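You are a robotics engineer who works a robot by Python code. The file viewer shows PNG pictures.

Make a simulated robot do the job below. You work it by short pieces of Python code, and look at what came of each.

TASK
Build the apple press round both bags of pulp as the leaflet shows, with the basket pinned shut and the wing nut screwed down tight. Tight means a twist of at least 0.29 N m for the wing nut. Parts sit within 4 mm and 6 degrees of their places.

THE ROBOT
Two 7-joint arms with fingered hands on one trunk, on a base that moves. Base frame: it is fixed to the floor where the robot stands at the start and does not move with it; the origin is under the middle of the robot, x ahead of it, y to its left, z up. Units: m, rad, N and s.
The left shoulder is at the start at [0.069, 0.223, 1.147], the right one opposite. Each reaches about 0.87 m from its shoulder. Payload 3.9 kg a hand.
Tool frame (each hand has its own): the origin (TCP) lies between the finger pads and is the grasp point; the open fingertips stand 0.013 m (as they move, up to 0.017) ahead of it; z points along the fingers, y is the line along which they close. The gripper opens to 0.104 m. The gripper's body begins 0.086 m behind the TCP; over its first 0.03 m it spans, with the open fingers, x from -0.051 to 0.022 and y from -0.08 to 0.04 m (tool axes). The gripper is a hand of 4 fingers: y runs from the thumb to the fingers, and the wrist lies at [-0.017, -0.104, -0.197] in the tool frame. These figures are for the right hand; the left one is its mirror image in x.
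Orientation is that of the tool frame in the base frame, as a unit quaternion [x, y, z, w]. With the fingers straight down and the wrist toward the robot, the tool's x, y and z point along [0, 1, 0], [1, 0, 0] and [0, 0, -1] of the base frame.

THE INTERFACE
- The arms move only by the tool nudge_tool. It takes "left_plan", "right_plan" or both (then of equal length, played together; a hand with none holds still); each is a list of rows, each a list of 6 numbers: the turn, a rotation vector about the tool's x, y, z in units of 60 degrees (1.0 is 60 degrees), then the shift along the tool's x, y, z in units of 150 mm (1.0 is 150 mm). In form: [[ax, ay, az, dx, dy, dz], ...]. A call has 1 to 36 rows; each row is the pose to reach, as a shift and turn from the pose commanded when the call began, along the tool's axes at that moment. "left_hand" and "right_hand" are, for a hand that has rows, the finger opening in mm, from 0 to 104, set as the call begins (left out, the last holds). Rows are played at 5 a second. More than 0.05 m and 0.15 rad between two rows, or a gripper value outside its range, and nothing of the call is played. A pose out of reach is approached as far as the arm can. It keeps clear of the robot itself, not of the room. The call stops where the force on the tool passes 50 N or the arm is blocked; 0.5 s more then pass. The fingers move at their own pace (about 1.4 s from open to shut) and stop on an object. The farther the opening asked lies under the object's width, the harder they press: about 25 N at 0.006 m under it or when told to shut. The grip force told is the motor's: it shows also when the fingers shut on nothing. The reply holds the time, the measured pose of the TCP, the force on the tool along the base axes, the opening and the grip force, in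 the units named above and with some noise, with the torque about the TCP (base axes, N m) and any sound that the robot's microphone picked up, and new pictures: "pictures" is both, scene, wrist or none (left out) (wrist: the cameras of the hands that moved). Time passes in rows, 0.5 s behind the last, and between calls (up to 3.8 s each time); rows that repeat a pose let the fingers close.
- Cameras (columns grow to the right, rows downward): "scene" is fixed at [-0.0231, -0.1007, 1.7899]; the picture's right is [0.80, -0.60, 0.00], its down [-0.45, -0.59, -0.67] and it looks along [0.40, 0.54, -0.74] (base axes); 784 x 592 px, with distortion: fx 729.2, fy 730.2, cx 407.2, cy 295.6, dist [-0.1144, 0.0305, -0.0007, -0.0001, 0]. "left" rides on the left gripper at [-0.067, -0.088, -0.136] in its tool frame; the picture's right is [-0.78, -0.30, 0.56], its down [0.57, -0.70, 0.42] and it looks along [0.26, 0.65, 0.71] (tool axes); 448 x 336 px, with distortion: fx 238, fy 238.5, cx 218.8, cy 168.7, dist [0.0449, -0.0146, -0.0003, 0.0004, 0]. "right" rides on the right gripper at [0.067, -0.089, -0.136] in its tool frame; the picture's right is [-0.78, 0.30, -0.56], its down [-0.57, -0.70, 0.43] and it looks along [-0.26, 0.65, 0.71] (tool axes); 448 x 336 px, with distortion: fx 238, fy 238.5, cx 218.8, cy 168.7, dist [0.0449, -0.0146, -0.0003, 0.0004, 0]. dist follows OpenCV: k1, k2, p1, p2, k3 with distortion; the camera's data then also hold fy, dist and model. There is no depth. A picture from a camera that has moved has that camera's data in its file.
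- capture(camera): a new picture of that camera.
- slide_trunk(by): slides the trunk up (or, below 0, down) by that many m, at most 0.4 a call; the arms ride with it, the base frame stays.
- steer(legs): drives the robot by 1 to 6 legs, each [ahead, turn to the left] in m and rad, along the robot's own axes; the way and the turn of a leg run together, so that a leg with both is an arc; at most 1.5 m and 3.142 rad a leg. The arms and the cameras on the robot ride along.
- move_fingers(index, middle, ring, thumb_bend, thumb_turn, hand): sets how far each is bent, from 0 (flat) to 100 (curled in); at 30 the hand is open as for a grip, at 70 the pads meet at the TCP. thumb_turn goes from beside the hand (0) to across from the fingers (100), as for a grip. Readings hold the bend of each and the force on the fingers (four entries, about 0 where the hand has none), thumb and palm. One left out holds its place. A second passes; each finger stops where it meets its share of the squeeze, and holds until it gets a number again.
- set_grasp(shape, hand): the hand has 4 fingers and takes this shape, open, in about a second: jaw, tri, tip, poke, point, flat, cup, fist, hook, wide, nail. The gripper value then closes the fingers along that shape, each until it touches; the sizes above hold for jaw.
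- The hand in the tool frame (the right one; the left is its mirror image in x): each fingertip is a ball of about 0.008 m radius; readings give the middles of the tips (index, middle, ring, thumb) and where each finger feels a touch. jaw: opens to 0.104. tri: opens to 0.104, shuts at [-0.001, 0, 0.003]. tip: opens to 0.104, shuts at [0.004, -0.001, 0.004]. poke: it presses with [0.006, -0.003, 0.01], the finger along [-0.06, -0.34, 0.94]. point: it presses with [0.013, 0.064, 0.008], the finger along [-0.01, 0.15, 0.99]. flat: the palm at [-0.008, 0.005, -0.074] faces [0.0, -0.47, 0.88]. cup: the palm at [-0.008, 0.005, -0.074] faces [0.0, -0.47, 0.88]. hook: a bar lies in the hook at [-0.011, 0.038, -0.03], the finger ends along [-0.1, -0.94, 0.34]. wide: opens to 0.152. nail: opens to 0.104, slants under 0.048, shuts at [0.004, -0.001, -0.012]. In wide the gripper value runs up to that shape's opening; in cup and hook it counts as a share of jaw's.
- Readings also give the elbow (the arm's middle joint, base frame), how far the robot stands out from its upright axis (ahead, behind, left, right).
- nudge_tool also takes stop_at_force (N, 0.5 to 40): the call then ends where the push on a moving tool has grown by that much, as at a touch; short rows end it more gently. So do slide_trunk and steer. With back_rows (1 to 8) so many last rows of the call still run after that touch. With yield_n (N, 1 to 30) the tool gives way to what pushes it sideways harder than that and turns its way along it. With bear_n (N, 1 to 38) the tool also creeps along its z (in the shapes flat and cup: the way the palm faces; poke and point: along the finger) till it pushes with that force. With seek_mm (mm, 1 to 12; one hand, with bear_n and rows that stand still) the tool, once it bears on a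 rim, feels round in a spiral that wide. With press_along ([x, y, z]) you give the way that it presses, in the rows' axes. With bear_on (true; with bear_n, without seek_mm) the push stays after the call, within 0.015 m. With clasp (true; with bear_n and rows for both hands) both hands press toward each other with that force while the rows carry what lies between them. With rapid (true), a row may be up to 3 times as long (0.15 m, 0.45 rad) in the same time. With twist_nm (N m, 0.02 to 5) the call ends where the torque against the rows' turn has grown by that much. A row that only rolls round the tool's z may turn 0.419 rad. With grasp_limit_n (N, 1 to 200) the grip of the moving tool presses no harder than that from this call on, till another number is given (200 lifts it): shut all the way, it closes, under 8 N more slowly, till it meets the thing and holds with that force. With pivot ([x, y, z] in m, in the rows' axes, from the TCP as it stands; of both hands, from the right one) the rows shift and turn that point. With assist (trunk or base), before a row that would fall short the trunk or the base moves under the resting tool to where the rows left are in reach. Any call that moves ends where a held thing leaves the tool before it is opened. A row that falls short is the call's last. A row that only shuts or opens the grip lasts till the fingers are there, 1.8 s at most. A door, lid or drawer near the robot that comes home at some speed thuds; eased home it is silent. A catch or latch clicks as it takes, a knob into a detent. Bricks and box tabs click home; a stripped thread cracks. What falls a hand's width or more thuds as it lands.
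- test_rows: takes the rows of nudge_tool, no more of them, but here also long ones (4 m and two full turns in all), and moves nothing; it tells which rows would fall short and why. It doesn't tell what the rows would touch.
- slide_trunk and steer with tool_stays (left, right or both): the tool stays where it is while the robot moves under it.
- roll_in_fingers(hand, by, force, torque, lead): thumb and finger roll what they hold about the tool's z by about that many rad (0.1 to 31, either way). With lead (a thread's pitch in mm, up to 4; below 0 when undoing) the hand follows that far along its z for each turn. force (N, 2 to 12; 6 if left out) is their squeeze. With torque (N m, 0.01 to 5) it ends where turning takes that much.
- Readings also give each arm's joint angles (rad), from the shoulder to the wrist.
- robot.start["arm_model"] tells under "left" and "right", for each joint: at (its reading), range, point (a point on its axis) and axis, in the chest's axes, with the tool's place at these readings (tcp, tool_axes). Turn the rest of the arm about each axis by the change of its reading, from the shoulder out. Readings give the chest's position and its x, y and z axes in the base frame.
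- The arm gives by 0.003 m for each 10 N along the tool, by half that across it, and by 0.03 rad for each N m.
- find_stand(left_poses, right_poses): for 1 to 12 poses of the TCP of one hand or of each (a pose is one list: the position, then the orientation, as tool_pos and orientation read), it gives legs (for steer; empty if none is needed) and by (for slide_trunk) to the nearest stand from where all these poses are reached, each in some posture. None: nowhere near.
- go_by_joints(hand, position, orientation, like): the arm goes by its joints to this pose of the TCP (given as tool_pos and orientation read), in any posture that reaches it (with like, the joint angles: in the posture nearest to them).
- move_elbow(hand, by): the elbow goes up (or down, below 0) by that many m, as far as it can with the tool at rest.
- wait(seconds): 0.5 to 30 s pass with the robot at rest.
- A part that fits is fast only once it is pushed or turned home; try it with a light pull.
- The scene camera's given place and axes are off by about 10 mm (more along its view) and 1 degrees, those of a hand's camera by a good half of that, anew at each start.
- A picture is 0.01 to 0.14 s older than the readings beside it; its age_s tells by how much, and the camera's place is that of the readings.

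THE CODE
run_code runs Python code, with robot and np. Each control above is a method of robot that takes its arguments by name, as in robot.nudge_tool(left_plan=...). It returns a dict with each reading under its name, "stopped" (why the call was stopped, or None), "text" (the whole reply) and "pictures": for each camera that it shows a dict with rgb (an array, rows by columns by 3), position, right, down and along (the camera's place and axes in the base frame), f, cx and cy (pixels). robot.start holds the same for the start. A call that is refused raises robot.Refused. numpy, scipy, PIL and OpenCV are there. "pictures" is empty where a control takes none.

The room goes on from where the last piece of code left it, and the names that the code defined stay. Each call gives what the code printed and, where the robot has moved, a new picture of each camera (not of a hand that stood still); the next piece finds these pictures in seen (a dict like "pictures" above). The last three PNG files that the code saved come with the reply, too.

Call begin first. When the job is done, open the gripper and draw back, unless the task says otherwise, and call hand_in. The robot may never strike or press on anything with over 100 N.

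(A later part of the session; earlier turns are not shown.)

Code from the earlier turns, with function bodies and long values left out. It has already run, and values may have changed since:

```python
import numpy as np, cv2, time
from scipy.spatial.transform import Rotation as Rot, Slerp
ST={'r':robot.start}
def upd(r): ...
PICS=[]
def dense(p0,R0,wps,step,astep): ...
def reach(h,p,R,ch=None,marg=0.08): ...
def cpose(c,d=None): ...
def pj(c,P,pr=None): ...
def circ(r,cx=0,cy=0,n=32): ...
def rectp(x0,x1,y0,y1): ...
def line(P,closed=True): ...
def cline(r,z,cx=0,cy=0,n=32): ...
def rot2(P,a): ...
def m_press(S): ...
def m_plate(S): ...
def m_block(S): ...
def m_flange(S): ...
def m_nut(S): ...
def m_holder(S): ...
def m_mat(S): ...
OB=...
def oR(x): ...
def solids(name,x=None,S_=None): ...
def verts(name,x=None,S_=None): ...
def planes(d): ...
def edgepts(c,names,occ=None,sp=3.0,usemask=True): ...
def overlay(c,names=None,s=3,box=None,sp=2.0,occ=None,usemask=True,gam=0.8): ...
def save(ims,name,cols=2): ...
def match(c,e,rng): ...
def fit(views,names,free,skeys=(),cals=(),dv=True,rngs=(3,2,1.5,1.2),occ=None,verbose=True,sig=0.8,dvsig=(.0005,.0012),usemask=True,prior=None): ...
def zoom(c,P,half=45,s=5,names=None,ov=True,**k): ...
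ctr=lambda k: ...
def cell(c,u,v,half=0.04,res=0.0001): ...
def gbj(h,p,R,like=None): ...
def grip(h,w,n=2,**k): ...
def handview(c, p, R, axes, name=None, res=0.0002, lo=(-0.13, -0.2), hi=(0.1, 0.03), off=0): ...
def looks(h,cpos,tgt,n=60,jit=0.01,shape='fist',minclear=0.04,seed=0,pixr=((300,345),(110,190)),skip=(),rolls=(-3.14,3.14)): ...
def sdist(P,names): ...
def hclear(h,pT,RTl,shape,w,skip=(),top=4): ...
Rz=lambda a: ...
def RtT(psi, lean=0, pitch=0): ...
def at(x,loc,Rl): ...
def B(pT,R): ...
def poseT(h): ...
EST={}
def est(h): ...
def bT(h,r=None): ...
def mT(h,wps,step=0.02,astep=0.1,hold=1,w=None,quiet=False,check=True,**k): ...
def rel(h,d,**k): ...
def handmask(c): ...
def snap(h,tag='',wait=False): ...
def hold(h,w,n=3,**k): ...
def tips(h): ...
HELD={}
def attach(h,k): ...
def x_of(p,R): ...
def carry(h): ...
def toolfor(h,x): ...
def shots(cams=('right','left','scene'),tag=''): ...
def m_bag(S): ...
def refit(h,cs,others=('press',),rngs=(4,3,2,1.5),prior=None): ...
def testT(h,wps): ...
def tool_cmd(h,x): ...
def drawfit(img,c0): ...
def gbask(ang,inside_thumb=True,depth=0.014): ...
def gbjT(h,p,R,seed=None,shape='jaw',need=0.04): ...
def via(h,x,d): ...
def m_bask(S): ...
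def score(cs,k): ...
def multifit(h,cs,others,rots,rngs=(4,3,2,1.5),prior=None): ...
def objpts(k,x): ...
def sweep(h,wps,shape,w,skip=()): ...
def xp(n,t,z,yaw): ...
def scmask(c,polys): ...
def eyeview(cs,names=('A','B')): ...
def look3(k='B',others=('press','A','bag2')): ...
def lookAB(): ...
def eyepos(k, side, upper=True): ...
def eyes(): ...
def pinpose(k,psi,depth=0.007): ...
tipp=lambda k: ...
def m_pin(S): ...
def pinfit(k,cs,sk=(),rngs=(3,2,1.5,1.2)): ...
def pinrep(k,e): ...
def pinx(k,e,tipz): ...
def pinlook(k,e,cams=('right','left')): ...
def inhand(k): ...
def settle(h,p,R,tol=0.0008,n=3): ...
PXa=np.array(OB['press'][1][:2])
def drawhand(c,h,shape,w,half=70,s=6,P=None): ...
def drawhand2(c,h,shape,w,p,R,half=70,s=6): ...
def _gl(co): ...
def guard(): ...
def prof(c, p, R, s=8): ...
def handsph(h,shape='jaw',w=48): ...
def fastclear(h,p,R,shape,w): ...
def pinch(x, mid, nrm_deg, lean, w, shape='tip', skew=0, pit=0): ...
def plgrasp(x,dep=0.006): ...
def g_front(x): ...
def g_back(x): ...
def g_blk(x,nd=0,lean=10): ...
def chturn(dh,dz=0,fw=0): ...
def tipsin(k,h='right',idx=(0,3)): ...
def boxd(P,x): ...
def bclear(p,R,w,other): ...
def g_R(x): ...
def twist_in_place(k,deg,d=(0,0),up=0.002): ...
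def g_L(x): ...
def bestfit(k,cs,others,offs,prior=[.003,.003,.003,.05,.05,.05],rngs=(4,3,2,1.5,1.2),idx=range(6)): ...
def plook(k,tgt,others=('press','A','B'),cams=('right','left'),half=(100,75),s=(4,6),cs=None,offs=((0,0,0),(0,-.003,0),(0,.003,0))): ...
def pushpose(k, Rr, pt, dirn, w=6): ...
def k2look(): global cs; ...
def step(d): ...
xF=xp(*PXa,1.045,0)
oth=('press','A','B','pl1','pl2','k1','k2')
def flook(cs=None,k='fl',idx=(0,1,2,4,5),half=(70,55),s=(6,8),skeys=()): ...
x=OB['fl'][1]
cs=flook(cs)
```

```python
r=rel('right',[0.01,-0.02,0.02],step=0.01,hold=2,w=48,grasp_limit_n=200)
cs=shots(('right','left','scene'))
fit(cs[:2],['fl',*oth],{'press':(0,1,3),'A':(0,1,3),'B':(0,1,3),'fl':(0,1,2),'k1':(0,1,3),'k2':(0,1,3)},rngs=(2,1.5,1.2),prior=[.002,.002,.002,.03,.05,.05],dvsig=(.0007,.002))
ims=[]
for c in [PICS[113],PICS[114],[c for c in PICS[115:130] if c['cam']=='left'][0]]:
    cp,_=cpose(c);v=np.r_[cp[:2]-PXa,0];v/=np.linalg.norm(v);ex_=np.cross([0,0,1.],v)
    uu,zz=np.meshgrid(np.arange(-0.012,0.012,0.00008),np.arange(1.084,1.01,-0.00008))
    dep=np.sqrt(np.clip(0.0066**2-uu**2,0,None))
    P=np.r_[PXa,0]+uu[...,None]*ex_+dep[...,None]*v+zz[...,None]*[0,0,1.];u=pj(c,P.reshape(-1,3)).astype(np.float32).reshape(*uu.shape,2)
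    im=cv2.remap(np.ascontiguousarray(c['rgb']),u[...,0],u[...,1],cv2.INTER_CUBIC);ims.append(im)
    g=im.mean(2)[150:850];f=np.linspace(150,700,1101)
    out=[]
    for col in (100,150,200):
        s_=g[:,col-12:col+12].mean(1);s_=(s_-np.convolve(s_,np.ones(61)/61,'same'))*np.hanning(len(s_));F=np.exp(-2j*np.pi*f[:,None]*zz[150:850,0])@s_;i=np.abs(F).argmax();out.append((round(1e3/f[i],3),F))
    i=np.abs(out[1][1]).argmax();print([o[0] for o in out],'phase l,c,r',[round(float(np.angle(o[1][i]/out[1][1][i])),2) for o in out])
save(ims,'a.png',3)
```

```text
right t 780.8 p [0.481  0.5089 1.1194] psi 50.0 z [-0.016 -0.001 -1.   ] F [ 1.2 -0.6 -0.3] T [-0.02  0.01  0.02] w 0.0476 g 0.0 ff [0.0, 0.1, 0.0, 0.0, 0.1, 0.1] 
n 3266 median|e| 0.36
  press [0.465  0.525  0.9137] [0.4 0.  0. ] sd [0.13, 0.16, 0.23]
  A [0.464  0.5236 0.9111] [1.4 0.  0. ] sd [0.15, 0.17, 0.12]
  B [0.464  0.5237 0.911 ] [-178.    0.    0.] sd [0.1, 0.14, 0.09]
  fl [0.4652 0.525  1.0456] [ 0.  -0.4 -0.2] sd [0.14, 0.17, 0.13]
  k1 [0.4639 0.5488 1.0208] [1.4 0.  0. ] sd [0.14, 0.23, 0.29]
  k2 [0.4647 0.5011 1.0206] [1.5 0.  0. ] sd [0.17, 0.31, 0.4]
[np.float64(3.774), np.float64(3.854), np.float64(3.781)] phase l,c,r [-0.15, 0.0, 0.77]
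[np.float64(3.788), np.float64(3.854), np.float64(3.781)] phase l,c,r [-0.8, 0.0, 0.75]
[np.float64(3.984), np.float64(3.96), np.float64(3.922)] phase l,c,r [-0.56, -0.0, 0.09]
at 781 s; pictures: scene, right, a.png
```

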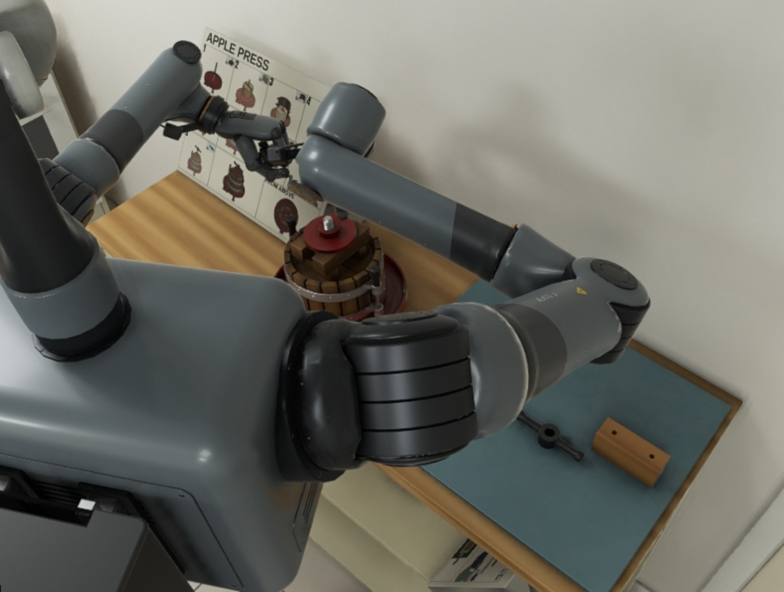

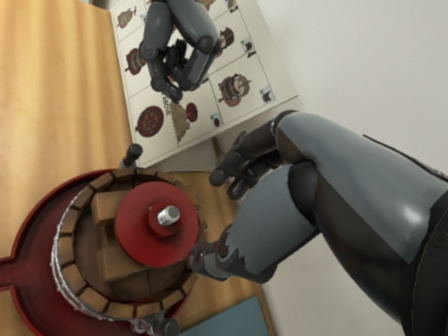

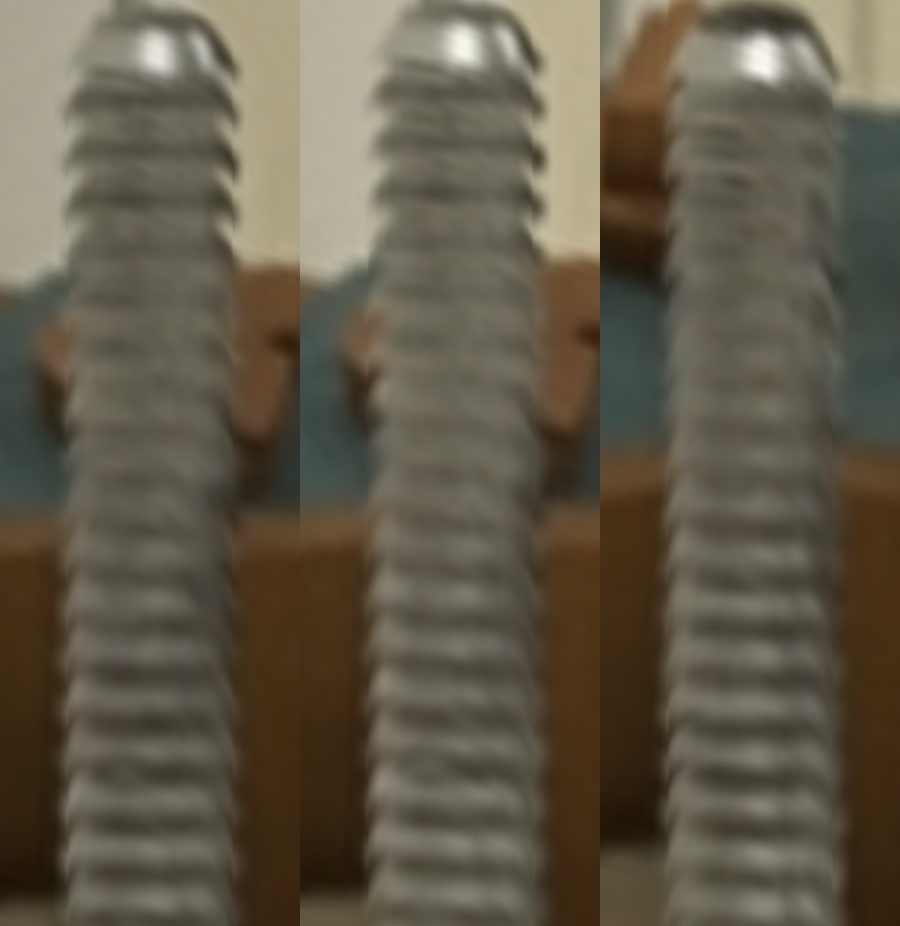

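```python
PXa=np.array(OB['press'][1][:2])
xn=OB['nut'][1]
for ps in(178.6,-1.4):
    p=xn[:3]+[0,0,0.015];print(ps,reach('right',*B(p,RtT(ps))),reach('right',*B(p+[0,0,0.2],RtT(ps))),hclear('right',p,RtT(ps),'tri',46,skip=('nut',),top=2))
for ps in range(210,-121,-30): print(ps,reach('right',*B(np.array([*PXa,1.09]),RtT(ps))))
p0,R0=est('right');Rg=RtT(178.6)
w1=[(np.array([0.49,0.40,1.12]),RtT(70)),(np.array([0.48,0.22,1.05]),RtT(130))]
w2=[(xn[:3]+[0.03,0.02,0.10],Rg),(xn[:3]+[0.03,0.02,0.06],Rg)]
print(min(hclear('right',p,R,'tri',48)[0] for p,R in dense(p0,R0,w1+w2,0.01,0.06)))
r=mT('right',w1,step=0.025,hold=1);r=mT('right',w2,step=0.02,hold=3)
cA=shots(('right',))
r=mT('right',[(xn[:3]+[0,0,0.05],Rg)],step=0.01,hold=3)
cB=shots(('right',))
fit(cA+cB,['nut','mat'],{'nut':(0,1,3)},skeys=('nR','nH','nRi','aR','aK','aL','aZ'),rngs=(4,3,2,1.5,1.2))
save([zoom(c,xn[:3],80,5,names=['nut'],ov=o) for o in(False,True) for c in cA+cB],'a.png',2);guard()
```

```text
178.6 [ 0.1747  1.12   -0.5645  1.7341  1.5926 -1.6729 -2.1813] [ 0.1125  1.4029 -0.1253  2.0393  2.0112 -1.9129 -1.9466] [(2.2, 'mat', [10.0, 36.0, 9.0]), (30.7, 'hold', [9.0, -33.0, -72.0])]
-1.4 [-0.5335  1.0809 -0.4591  2.157  -0.1554 -0.9921  1.5887] None [(2.2, 'mat', [10.0, 36.0, 9.0]), (15.1, 'hold', [-32.0, 25.0, -44.0])]
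210 [ 1.4299  0.3209 -1.2078  0.9666  1.9639 -1.9271 -2.1408]
180 [ 1.1469  0.375  -0.7904  1.1829  1.7122 -1.8668 -1.6035]
150 [ 0.999   0.5277 -0.7421  1.4663  1.6593 -1.5793 -1.1153]
120 [ 0.8639  0.655  -0.7436  1.7463  1.4405 -1.3062 -0.565 ]
90 [ 0.762   0.7046 -0.7903  1.95    1.0275 -1.1949  0.0861]
60 [ 0.7384  0.6694 -0.8857  2.0301  0.6072 -1.3257  0.7295]
30 [ 0.7987  0.5664 -0.9907  1.9906  0.3779 -1.6241  1.2693]
0 [ 0.9931  0.4997 -1.1436  1.8745  0.4892 -1.9066  1.8425]
-30 [ 1.4175  0.4968 -1.4568  1.7268  1.0963 -1.9197  2.5389]
-60 [ 1.8643  0.3288 -1.8684  1.4533  1.8314 -1.6697  2.922 ]
-90 [ 2.1252 -0.0777 -2.4564  1.0122  2.7656 -1.5635  2.9003]
-120 [ 1.6294  0.2436 -1.5694  0.9473  2.0789 -1.9271 -2.6479]
(26.9, 'nut', [10.0, 37.0, 9.0])
right t 784.9 p [0.4793 0.2195 1.0464] psi 130.0 z [-0.001  0.006 -1.   ] F [0.1 0.3 0.3] T [-0.   -0.01  0.01] w 0.0476 g 0.0 ff [0.0, 0.0, 0.1, 0.1, 0.0, 0.0] 
right t 788.0 p [0.5092 0.1353 0.9309] psi 178.3 z [-0.005 -0.004 -1.   ] F [-0.3  0.1 -0.5] T [-0.03  0.02  0.03] w 0.0476 g 0.1 ff [0.0, 0.1, 0.0, 0.0, 0.0, 0.0] 
right t 790.0 p [0.4782 0.1167 0.9209] psi 178.3 z [-0.002 -0.004 -1.   ] F [ 0.6  0.9 -0.6] T [ 0.01 -0.    0.04] w 0.0476 g 0.1 ff [0.0, 0.1, 0.0, 0.0, 0.0, 0.1] 
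n 384 median|e| 0.09
  nut [0.4815 0.1176 0.8709] [-1.5  0.   0. ] sd [0.43, 0.5, 0.26]
{'nR': 15.0, 'nH': 21.1, 'nRi': 7.9, 'aR': 5.6, 'aK': 7.2, 'aL': 57.4, 'aZ': 12.5}
at 791 s; pictures: scene, right, a.png
```

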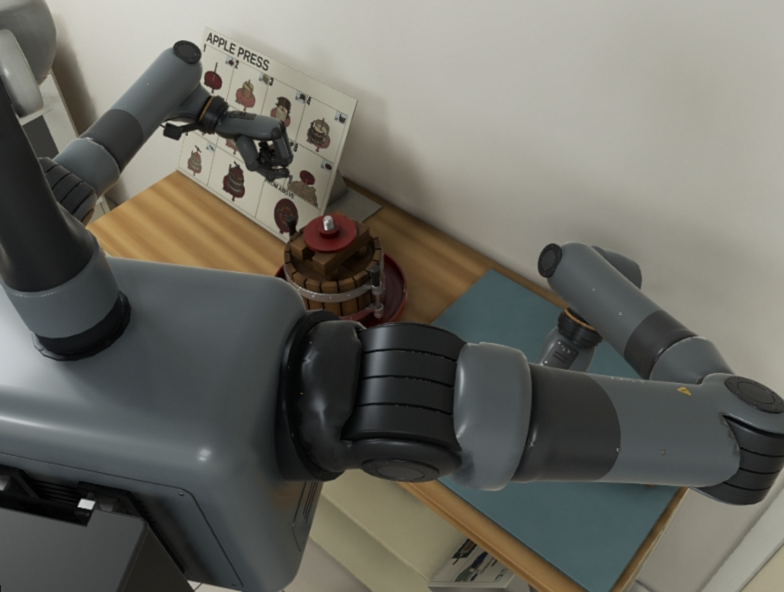

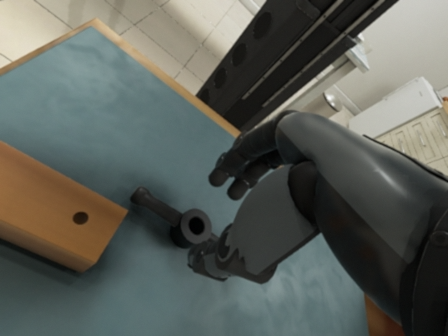

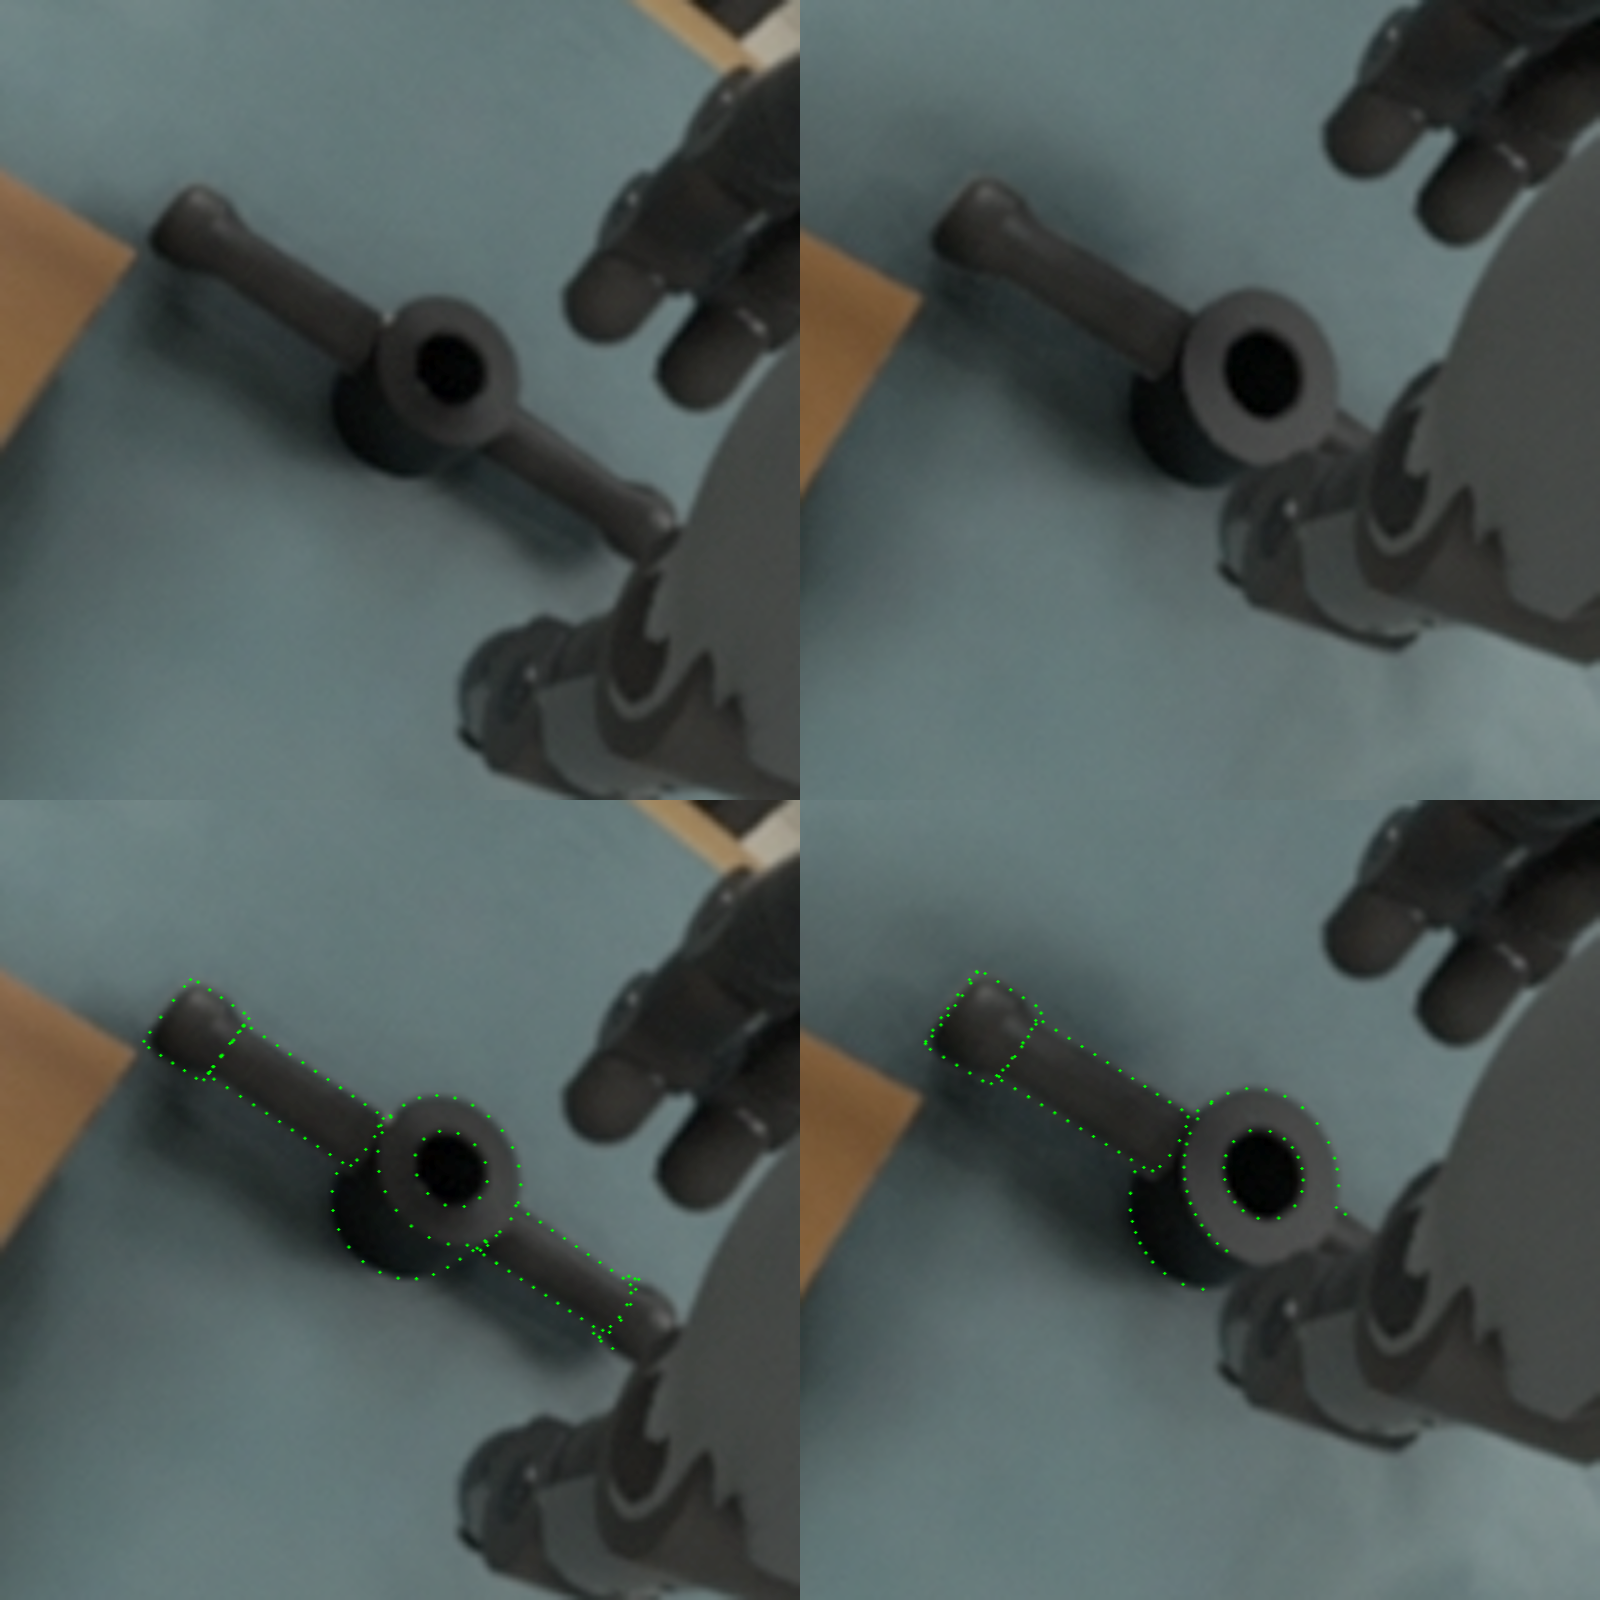

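```python
xn=OB['nut'][1];Rg=RtT(180+np.degrees(xn[3]),0,-1.3);pg=xn[:3]+[0,0,0.0155]-Rg.apply([-0.0007,0.0011,0])
r=mT('right',[(pg+[0,0,0.022],Rg)],step=0.005,hold=2,w=42);settle('right',pg+[0,0,0.022],Rg)
r=rel('right',[0,0,-0.022],step=0.003,hold=2,stop_at_force=2.5);tipsin('nut',idx=(0,1,3))
settle('right',pg,Rg);tipsin('nut',idx=(0,1,3))
r=hold('right',0,7,grasp_limit_n=18);tips('right');tipsin('nut',idx=(0,1,3))
attach('right','nut')
r=rel('right',[0,0,0.015],step=0.003,hold=3);tips('right')
r=upd(robot.wait(seconds=1.5));print(r['right_mean force'],r['right_width'])
carry('right');cs=shots(('right',));print(OB['nut'][1])
bestfit('nut',cs,('mat','hold'),[(0,0,0),(0,0,-0.002),(0,0,0,0.05),(0,0,0,-0.05)]);attach('right','nut');print(HELD['right'][1])
save([zoom(cs[0],OB['nut'][1][:3],90,5,names=['nut'])],'a.png')
```

```text
right t 791.6 p [0.4823 0.1161 0.9085] psi 178.4 z [-0.017 -0.001 -1.   ] F [0.7 0.3 0.6] T [-0.02 -0.02  0.03] w 0.0418 g 0.0 ff [0.1, 0.0, 0.0, 0.0, 0.0, 0.0] 
right t 791.6 p [0.4823 0.1161 0.9085] psi 178.4 z [-0.017 -0.001 -1.   ] F [0.7 0.3 0.6] T [-0.02 -0.02  0.03] w 0.0418 g 0.0 ff [0.1, 0.0, 0.0, 0.0, 0.0, 0.0] 
right t 793.8 p [0.4823 0.1162 0.8868] psi 178.4 z [-0.017 -0.001 -1.   ] F [-1.1  0.   0.3] T [0.01 0.04 0.  ] w 0.0418 g 0.0 ff [0.1, 0.1, 0.1, 0.0, 0.1, 0.1] 
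tips in nut [[-28.3, -10.3, 12.8], [-27.3, 9.7, 12.0], [29.5, -1.2, 12.3]]
right t 793.8 p [0.4823 0.1162 0.8868] psi 178.4 z [-0.017 -0.001 -1.   ] F [-1.1  0.   0.3] T [0.01 0.04 0.  ] w 0.0418 g 0.0 ff [0.1, 0.1, 0.1, 0.0, 0.1, 0.1] 
tips in nut [[-28.3, -10.3, 12.8], [-27.3, 9.7, 12.0], [29.5, -1.2, 12.3]]
right t 796.0 p [0.4825 0.116  0.8868] psi 178.4 z [-0.017 -0.001 -1.   ] F [-0.5 -0.1  0.5] T [ 0.02  0.01 -0.01] w 0.0224 g 13.1 ff [5.4, 5.7, 0.1, 0.0, 10.1, 0.0] 
tips [[7.8, 18.2, 4.2], [-10.7, 18.2, 3.8], [-30.0, -7.0, -62.6], [-0.4, -20.9, 1.9]] [62.0, 62.0, 100.0, 60.0, 100.0] {'right_touch': [[0.0056, 0.0124, 0.0037], [-0.0094, 0.0128, 0.0038], None, [-0.0009, -0.0144, 0.0026]]}
tips in nut [[-17.3, -9.3, 12.0], [-17.2, 9.2, 12.4], [21.9, -1.2, 13.6]]
right t 797.9 p [0.4819 0.1169 0.9017] psi 178.4 z [-0.017 -0.001 -1.   ] F [-0.2  0.6 -1.5] T [ 0.01 -0.01  0.02] w 0.022 g 18.0 ff [7.9, 8.6, 0.0, 0.0, 15.3, 0.0] 
tips [[7.8, 18.2, 4.2], [-10.7, 18.2, 3.8], [-30.3, -3.5, -64.3], [-0.7, -19.8, 2.3]] [63.0, 62.0, 100.0, 60.0, 100.0] {'right_touch': [[0.0056, 0.0122, 0.0021], [-0.0086, 0.0126, 0.0043], None, [-0.0011, -0.0131, 0.0023]]}
[0.06, -0.09, -1.81] 0.022
[ 0.4809  0.1184  0.8858 -0.0266 -0.     -0.    ]
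[0.42, 0.42, 0.41, 0.41] nut [0.4802 0.1189 0.8832] [-1.8  2.8 -0.5]
[-0.002   0.0014  0.0185]
at 800 s; pictures: scene, right, a.png
```

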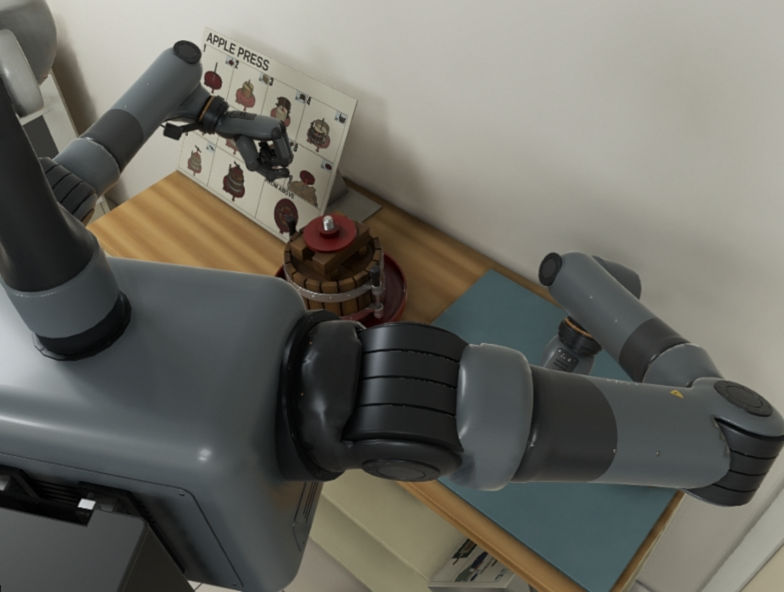

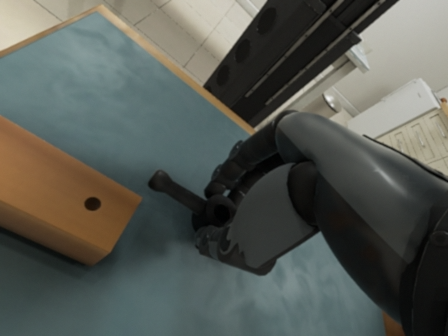

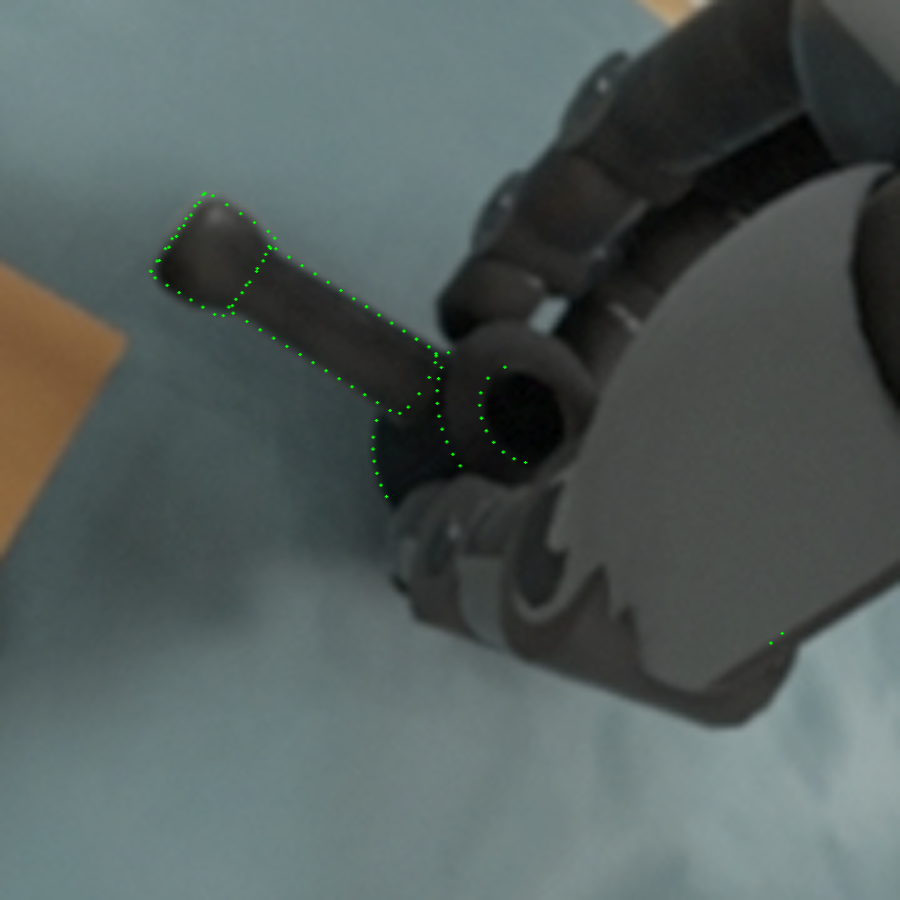

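```python
OB['nut'][1][:]=[0.4817,0.1182,0.8852,-0.0266,0,0];attach('right','nut');x0=OB['nut'][1].copy()
wps=[toolfor('right',xp(x0[0],x0[1]+0.01,0.96,-3)),toolfor('right',xp(0.475,0.28,1.09,-25)),toolfor('right',xp(0.47,0.42,1.105,-30)),toolfor('right',xp(PXa[0],PXa[1],1.103,-30)),toolfor('right',xp(PXa[0],PXa[1],1.094,-30))]
d=sweep('right',wps,'tri',24);okk=testT('right',wps)
assert okk and d>0.006
r=mT('right',wps[:3],step=0.013,astep=0.08,hold=1);assert not r['stopped']
r=mT('right',wps[3:],step=0.007,astep=0.08,hold=3,stop_at_force=3)
oth=('press','A','B','pl1','pl2','k1','k2','fl')
cs=flook(k='nut',idx=range(6),half=(80,65),s=(5,7));print(HELD['right'][1],r['right_joint angles'])
```

```text
part (0.0153, 'press', [0.464, 0.524, 1.11]) hand (19.1, 'press', [0.0, -25.0, 8.0])
16 every row is in reach
right t 807.2 p [0.4671 0.4182 1.1195] psi 149.9 z [-0.019  0.013 -1.   ] F [ 0.1 -0.3 -2.1] T [ 0.    0.02 -0.01] w 0.023 g 17.7 ff [7.3, 8.8, 0.1, 0.1, 14.7, 0.1] 
right t 812.5 p [0.4652 0.524  1.1107] psi 150.0 z [-0.016  0.011 -1.   ] F [ 0.4 -0.1 -1.4] T [-0.   -0.01  0.  ] w 0.0224 g 18.4 ff [7.4, 8.7, 0.0, 0.1, 14.8, 0.0] 
[0.56, 0.56, 0.56, 0.56] nut [0.4654 0.5256 1.0951] [-28.   -0.9   0.6]
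off axis mm [0.4 0.6] z 1.0951 lean [0.6 0.9]
[-0.0014  0.0004  0.0157] [1.066, 0.599, -0.799, 1.485, 1.777, -1.538, -1.105]
at 813 s; pictures: scene, right, a.png
```

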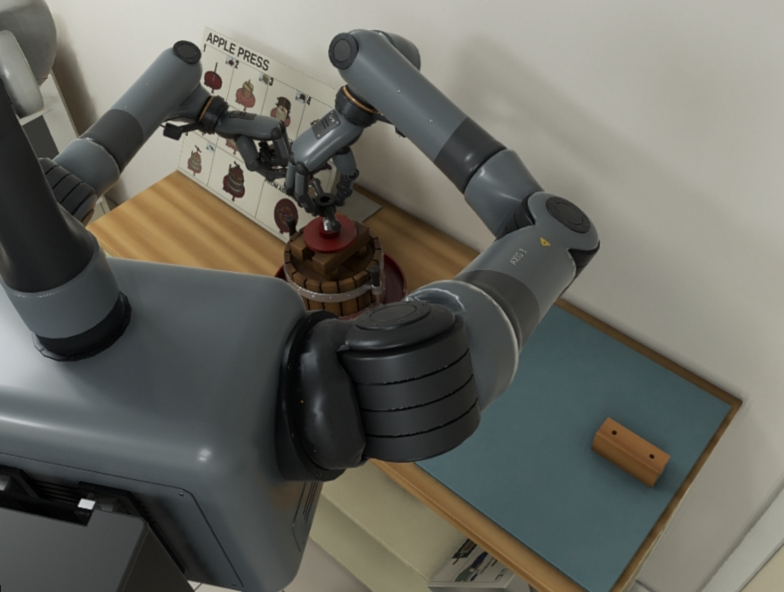

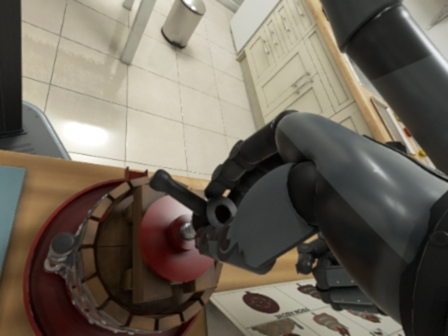

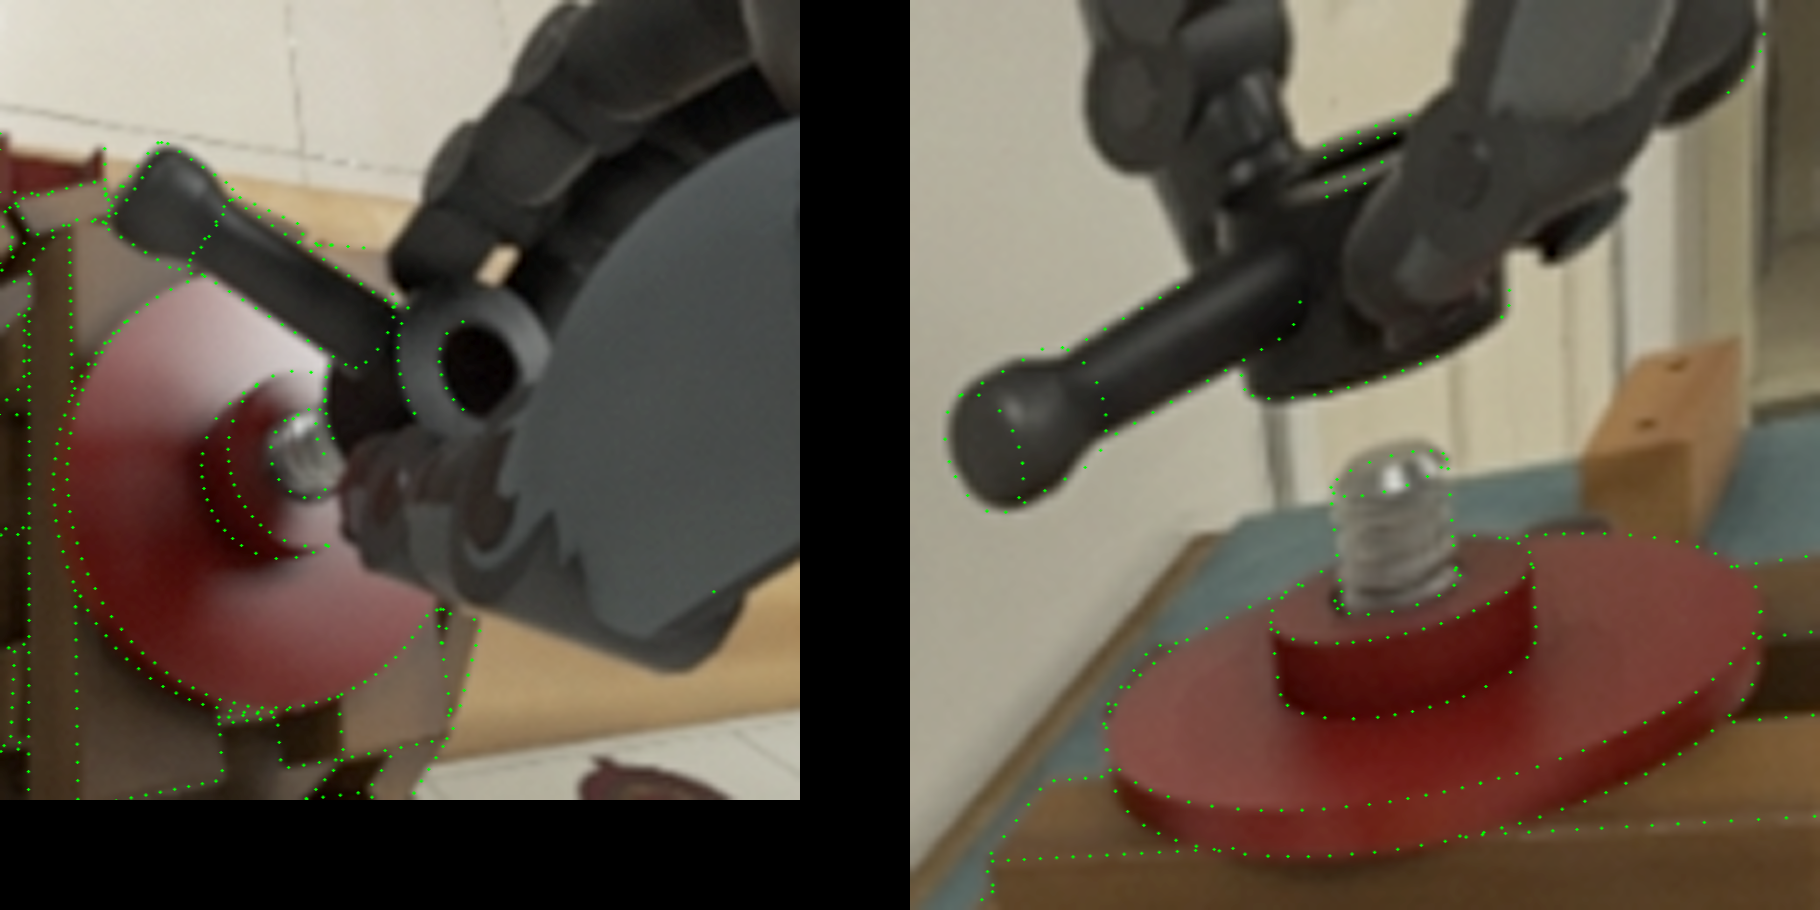

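```python
def nlook(cs=None,show=True,offs=((0,0,0),(0,0,-0.002),(0,0,0,0.06),(0,0,0,-0.06)),held=True,idx=range(6)):
    if cs is None:
        if held: carry('right')
        cs=shots(('right','left'))
    for c in cs:c.pop('dv',None)
    fit(cs,['nut',*oth],{'nut':idx},rngs=(6,4,3,2),prior=[.003,.003,.003,.05,.05,.05],dvsig=(.002,.004),verbose=False)
    x0=OB['nut'][1].copy();dv0=[c['dv'].copy() for c in cs];out=[]
    for o in offs:
        OB['nut'][1][:]=x0;OB['nut'][1][:len(o)]+=o
        for c,d in zip(cs,dv0):c['dv']=d.copy()
        fit(cs,['nut',*oth],{'nut':idx},rngs=(3,2,1.5,1.2),prior=[.003,.003,.003,.05,.05,.05],dvsig=(.002,.004),verbose=False);out.append((score(cs,'nut'),OB['nut'][1].copy(),[c['dv'].copy() for c in cs]))
    out.sort(key=lambda a:-a[0]);OB['nut'][1][:]=out[0][1]
    for c,d in zip(cs,out[0][2]):c['dv']=d
    if held: attach('right','nut')
    x=OB['nut'][1];print('score %.2f'%out[0][0],'off axis',((x[:2]-PXa)*1e3).round(1),'z',x[2].round(4),'yaw',np.degrees(x[3]).round(1),'lean',np.degrees(oR(x)[:2,2]).round(1),'inhand',(HELD['right'][1]*1e3).round(1) if held else '',np.degrees(HELD['right'][2].as_matrix()[:2,2]).round(1) if held else '')
    if show: save([zoom(c,x[:3],hh,ss,names=['nut',*oth]) for c,hh,ss in zip(cs,(80,65),(5,7))],'a.png',2)
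    return cs
cs=nlook(cs);print([c['dv'].round(4) for c in cs])
DRY=[];ims=[]
for yw in (0,-45,-90,-135,-180):
    r=mT('right',[toolfor('right',xp(*PXa,1.090,yw))],step=0.004,astep=0.1,hold=3,stop_at_force=3,quiet=True)
    cs=nlook(show=False);DRY.append((yw,OB['nut'][1].copy(),poseT('right'),HELD['right']));print('   ',r['right_joint angles'],(poseT('right')[0][:2]-PXa).round(4))
    ims.append(zoom(cs[1],OB['nut'][1][:3],65,4,names=['nut',*oth]))
save(ims,'b.png',3)
```

```text
score 0.57 off axis [0.4 0.5] z 1.0951 yaw -28.0 lean [0.6 0.9] inhand [-1.3  0.3 15.7] [-1.2  1. ]
[array([-0.0007, -0.0012, -0.0005,  0.0046, -0.0007, -0.0033]), array([-0.0011, -0.0009,  0.0001,  0.0015,  0.004 ,  0.    ])]
score 0.46 off axis [-0.6 -0.4] z 1.0905 yaw -1.5 lean [-0.3  1.1] inhand [-1.3 -0.2 15.4] [-2.   1.4]
    [1.182, 0.45, -0.84, 1.236, 1.822, -1.813, -1.562] [-0.0006 -0.0019]
score 0.48 off axis [0.8 0.3] z 1.0882 yaw -45.2 lean [-1.4  2.1] inhand [-1.7 -0.2 17.3] [-2.3  4.3]
    [0.97, 0.688, -0.789, 1.667, 1.665, -1.346, -0.848] [-0.0006 -0.0015]
score 0.50 off axis [0.3 1.2] z 1.0906 yaw -87.9 lean [ 0.5 -1.7] inhand [-1.8  0.1 16.2] [-2.8  2.6]
    [0.796, 0.815, -0.848, 2.039, 1.023, -1.068, 0.152] [-0.0021 -0.0001]
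score 0.45 off axis [ 0.6 -1. ] z 1.0901 yaw -137.6 lean [-0.8 -0.6] inhand [-2.9 -0.4 16. ] [-2.5  1.8]
    [0.785, 0.613, -0.963, 2.054, 0.394, -1.534, 1.058] [-0.0022  0.0014]
score 0.50 off axis [0.5 0.2] z 1.09 yaw -178.9 lean [-0.1  0.8] inhand [-2.4 -0.9 17. ] [-1.9  1.6]
    [0.937, 0.394, -1.051, 1.829, 0.36, -2.009, 1.7] [0.0009 0.0034]
at 827 s; pictures: scene, right, a.png, b.png
```

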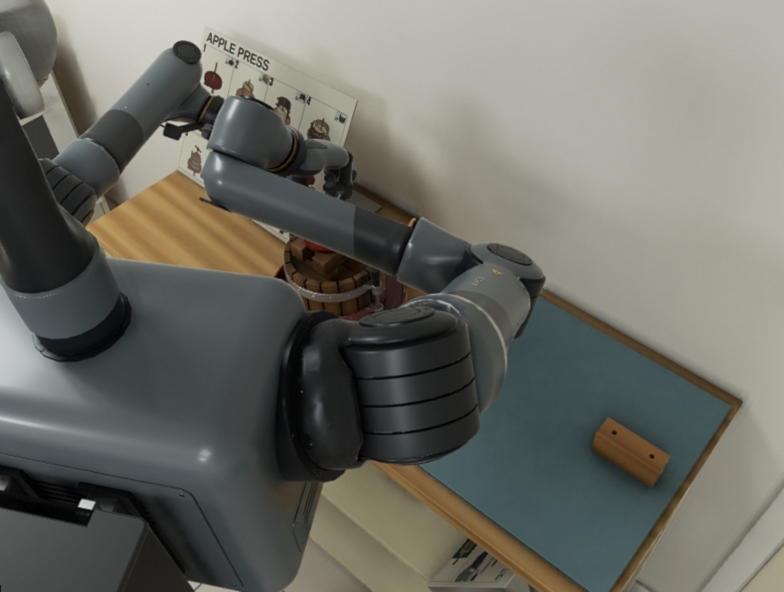

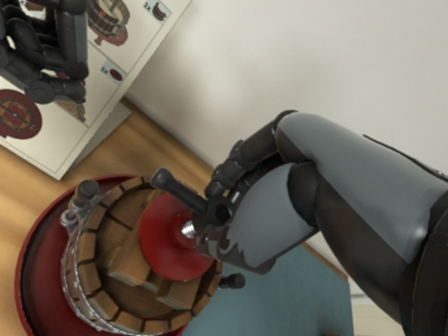

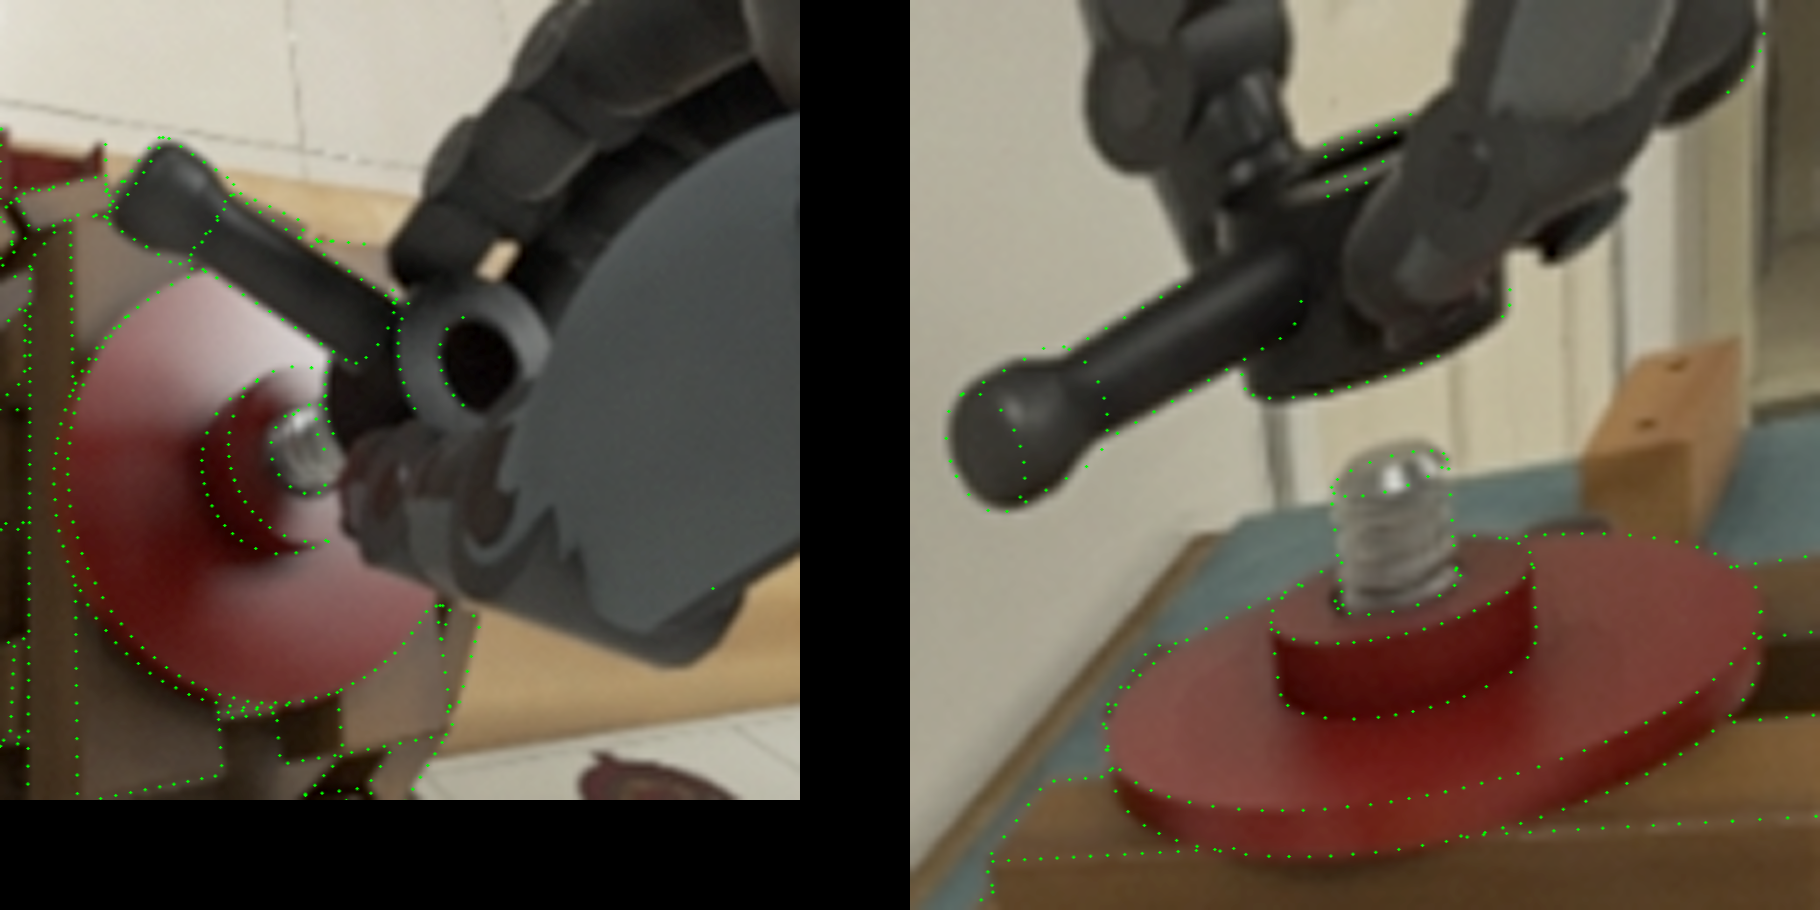

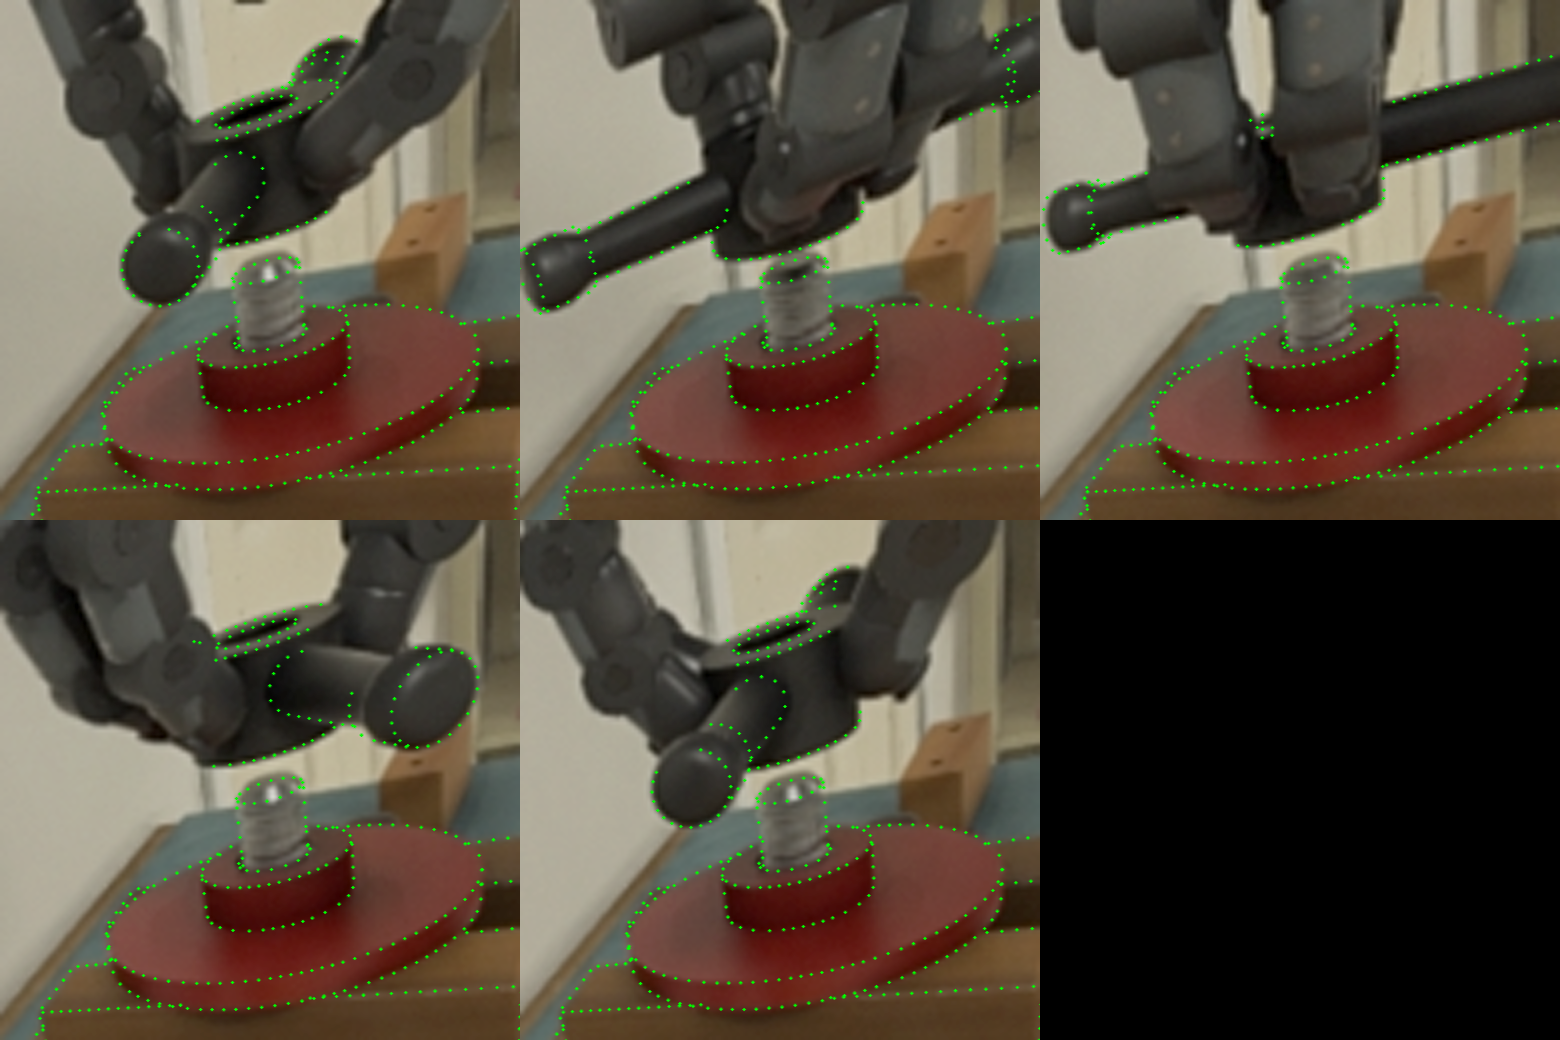

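```python
lp=np.mean([d[3][1] for d in DRY],0);lR=Rot.concatenate([d[3][2] for d in DRY]).mean();HELD['right']=('nut',lp,lR);print(lp,np.degrees(lR.as_matrix()[:2,2]))
HN=HELD['right']
r=mT('right',[toolfor('right',xp(*PXa,1.090,yw)) for yw in(-135,-90)],step=0.004,astep=0.12,hold=0,quiet=True)
r=mT('right',[toolfor('right',xp(*PXa,1.090,yw)) for yw in(-45,10)]+[toolfor('right',xp(*PXa,1.083,10))],step=0.002,astep=0.12,hold=3,stop_at_force=3);print(r['right_joint angles'])
cs=nlook()
```

```text
[-0.002  -0.0003  0.0164] [-2.3109  2.3423]
right t 835.1 p [0.4669 0.5231 1.098 ] psi -170.4 z [-0.05   0.032 -0.998] F [-0.2  0.1 -2.2] T [-0.02 -0.01 -0.01] w 0.0222 g 18.0 ff [5.3, 9.5, 0.0, 0.1, 13.7, 0.1] 
[1.264, 0.419, -0.946, 1.117, 1.901, -1.868, -1.791]
score 0.44 off axis [-0.2 -0.8] z 1.0818 yaw 9.7 lean [ 0.3 -0.8] inhand [-0.9  0.9 16.4] [-1.5  2.4]
at 836 s; pictures: scene, right, a.png
```

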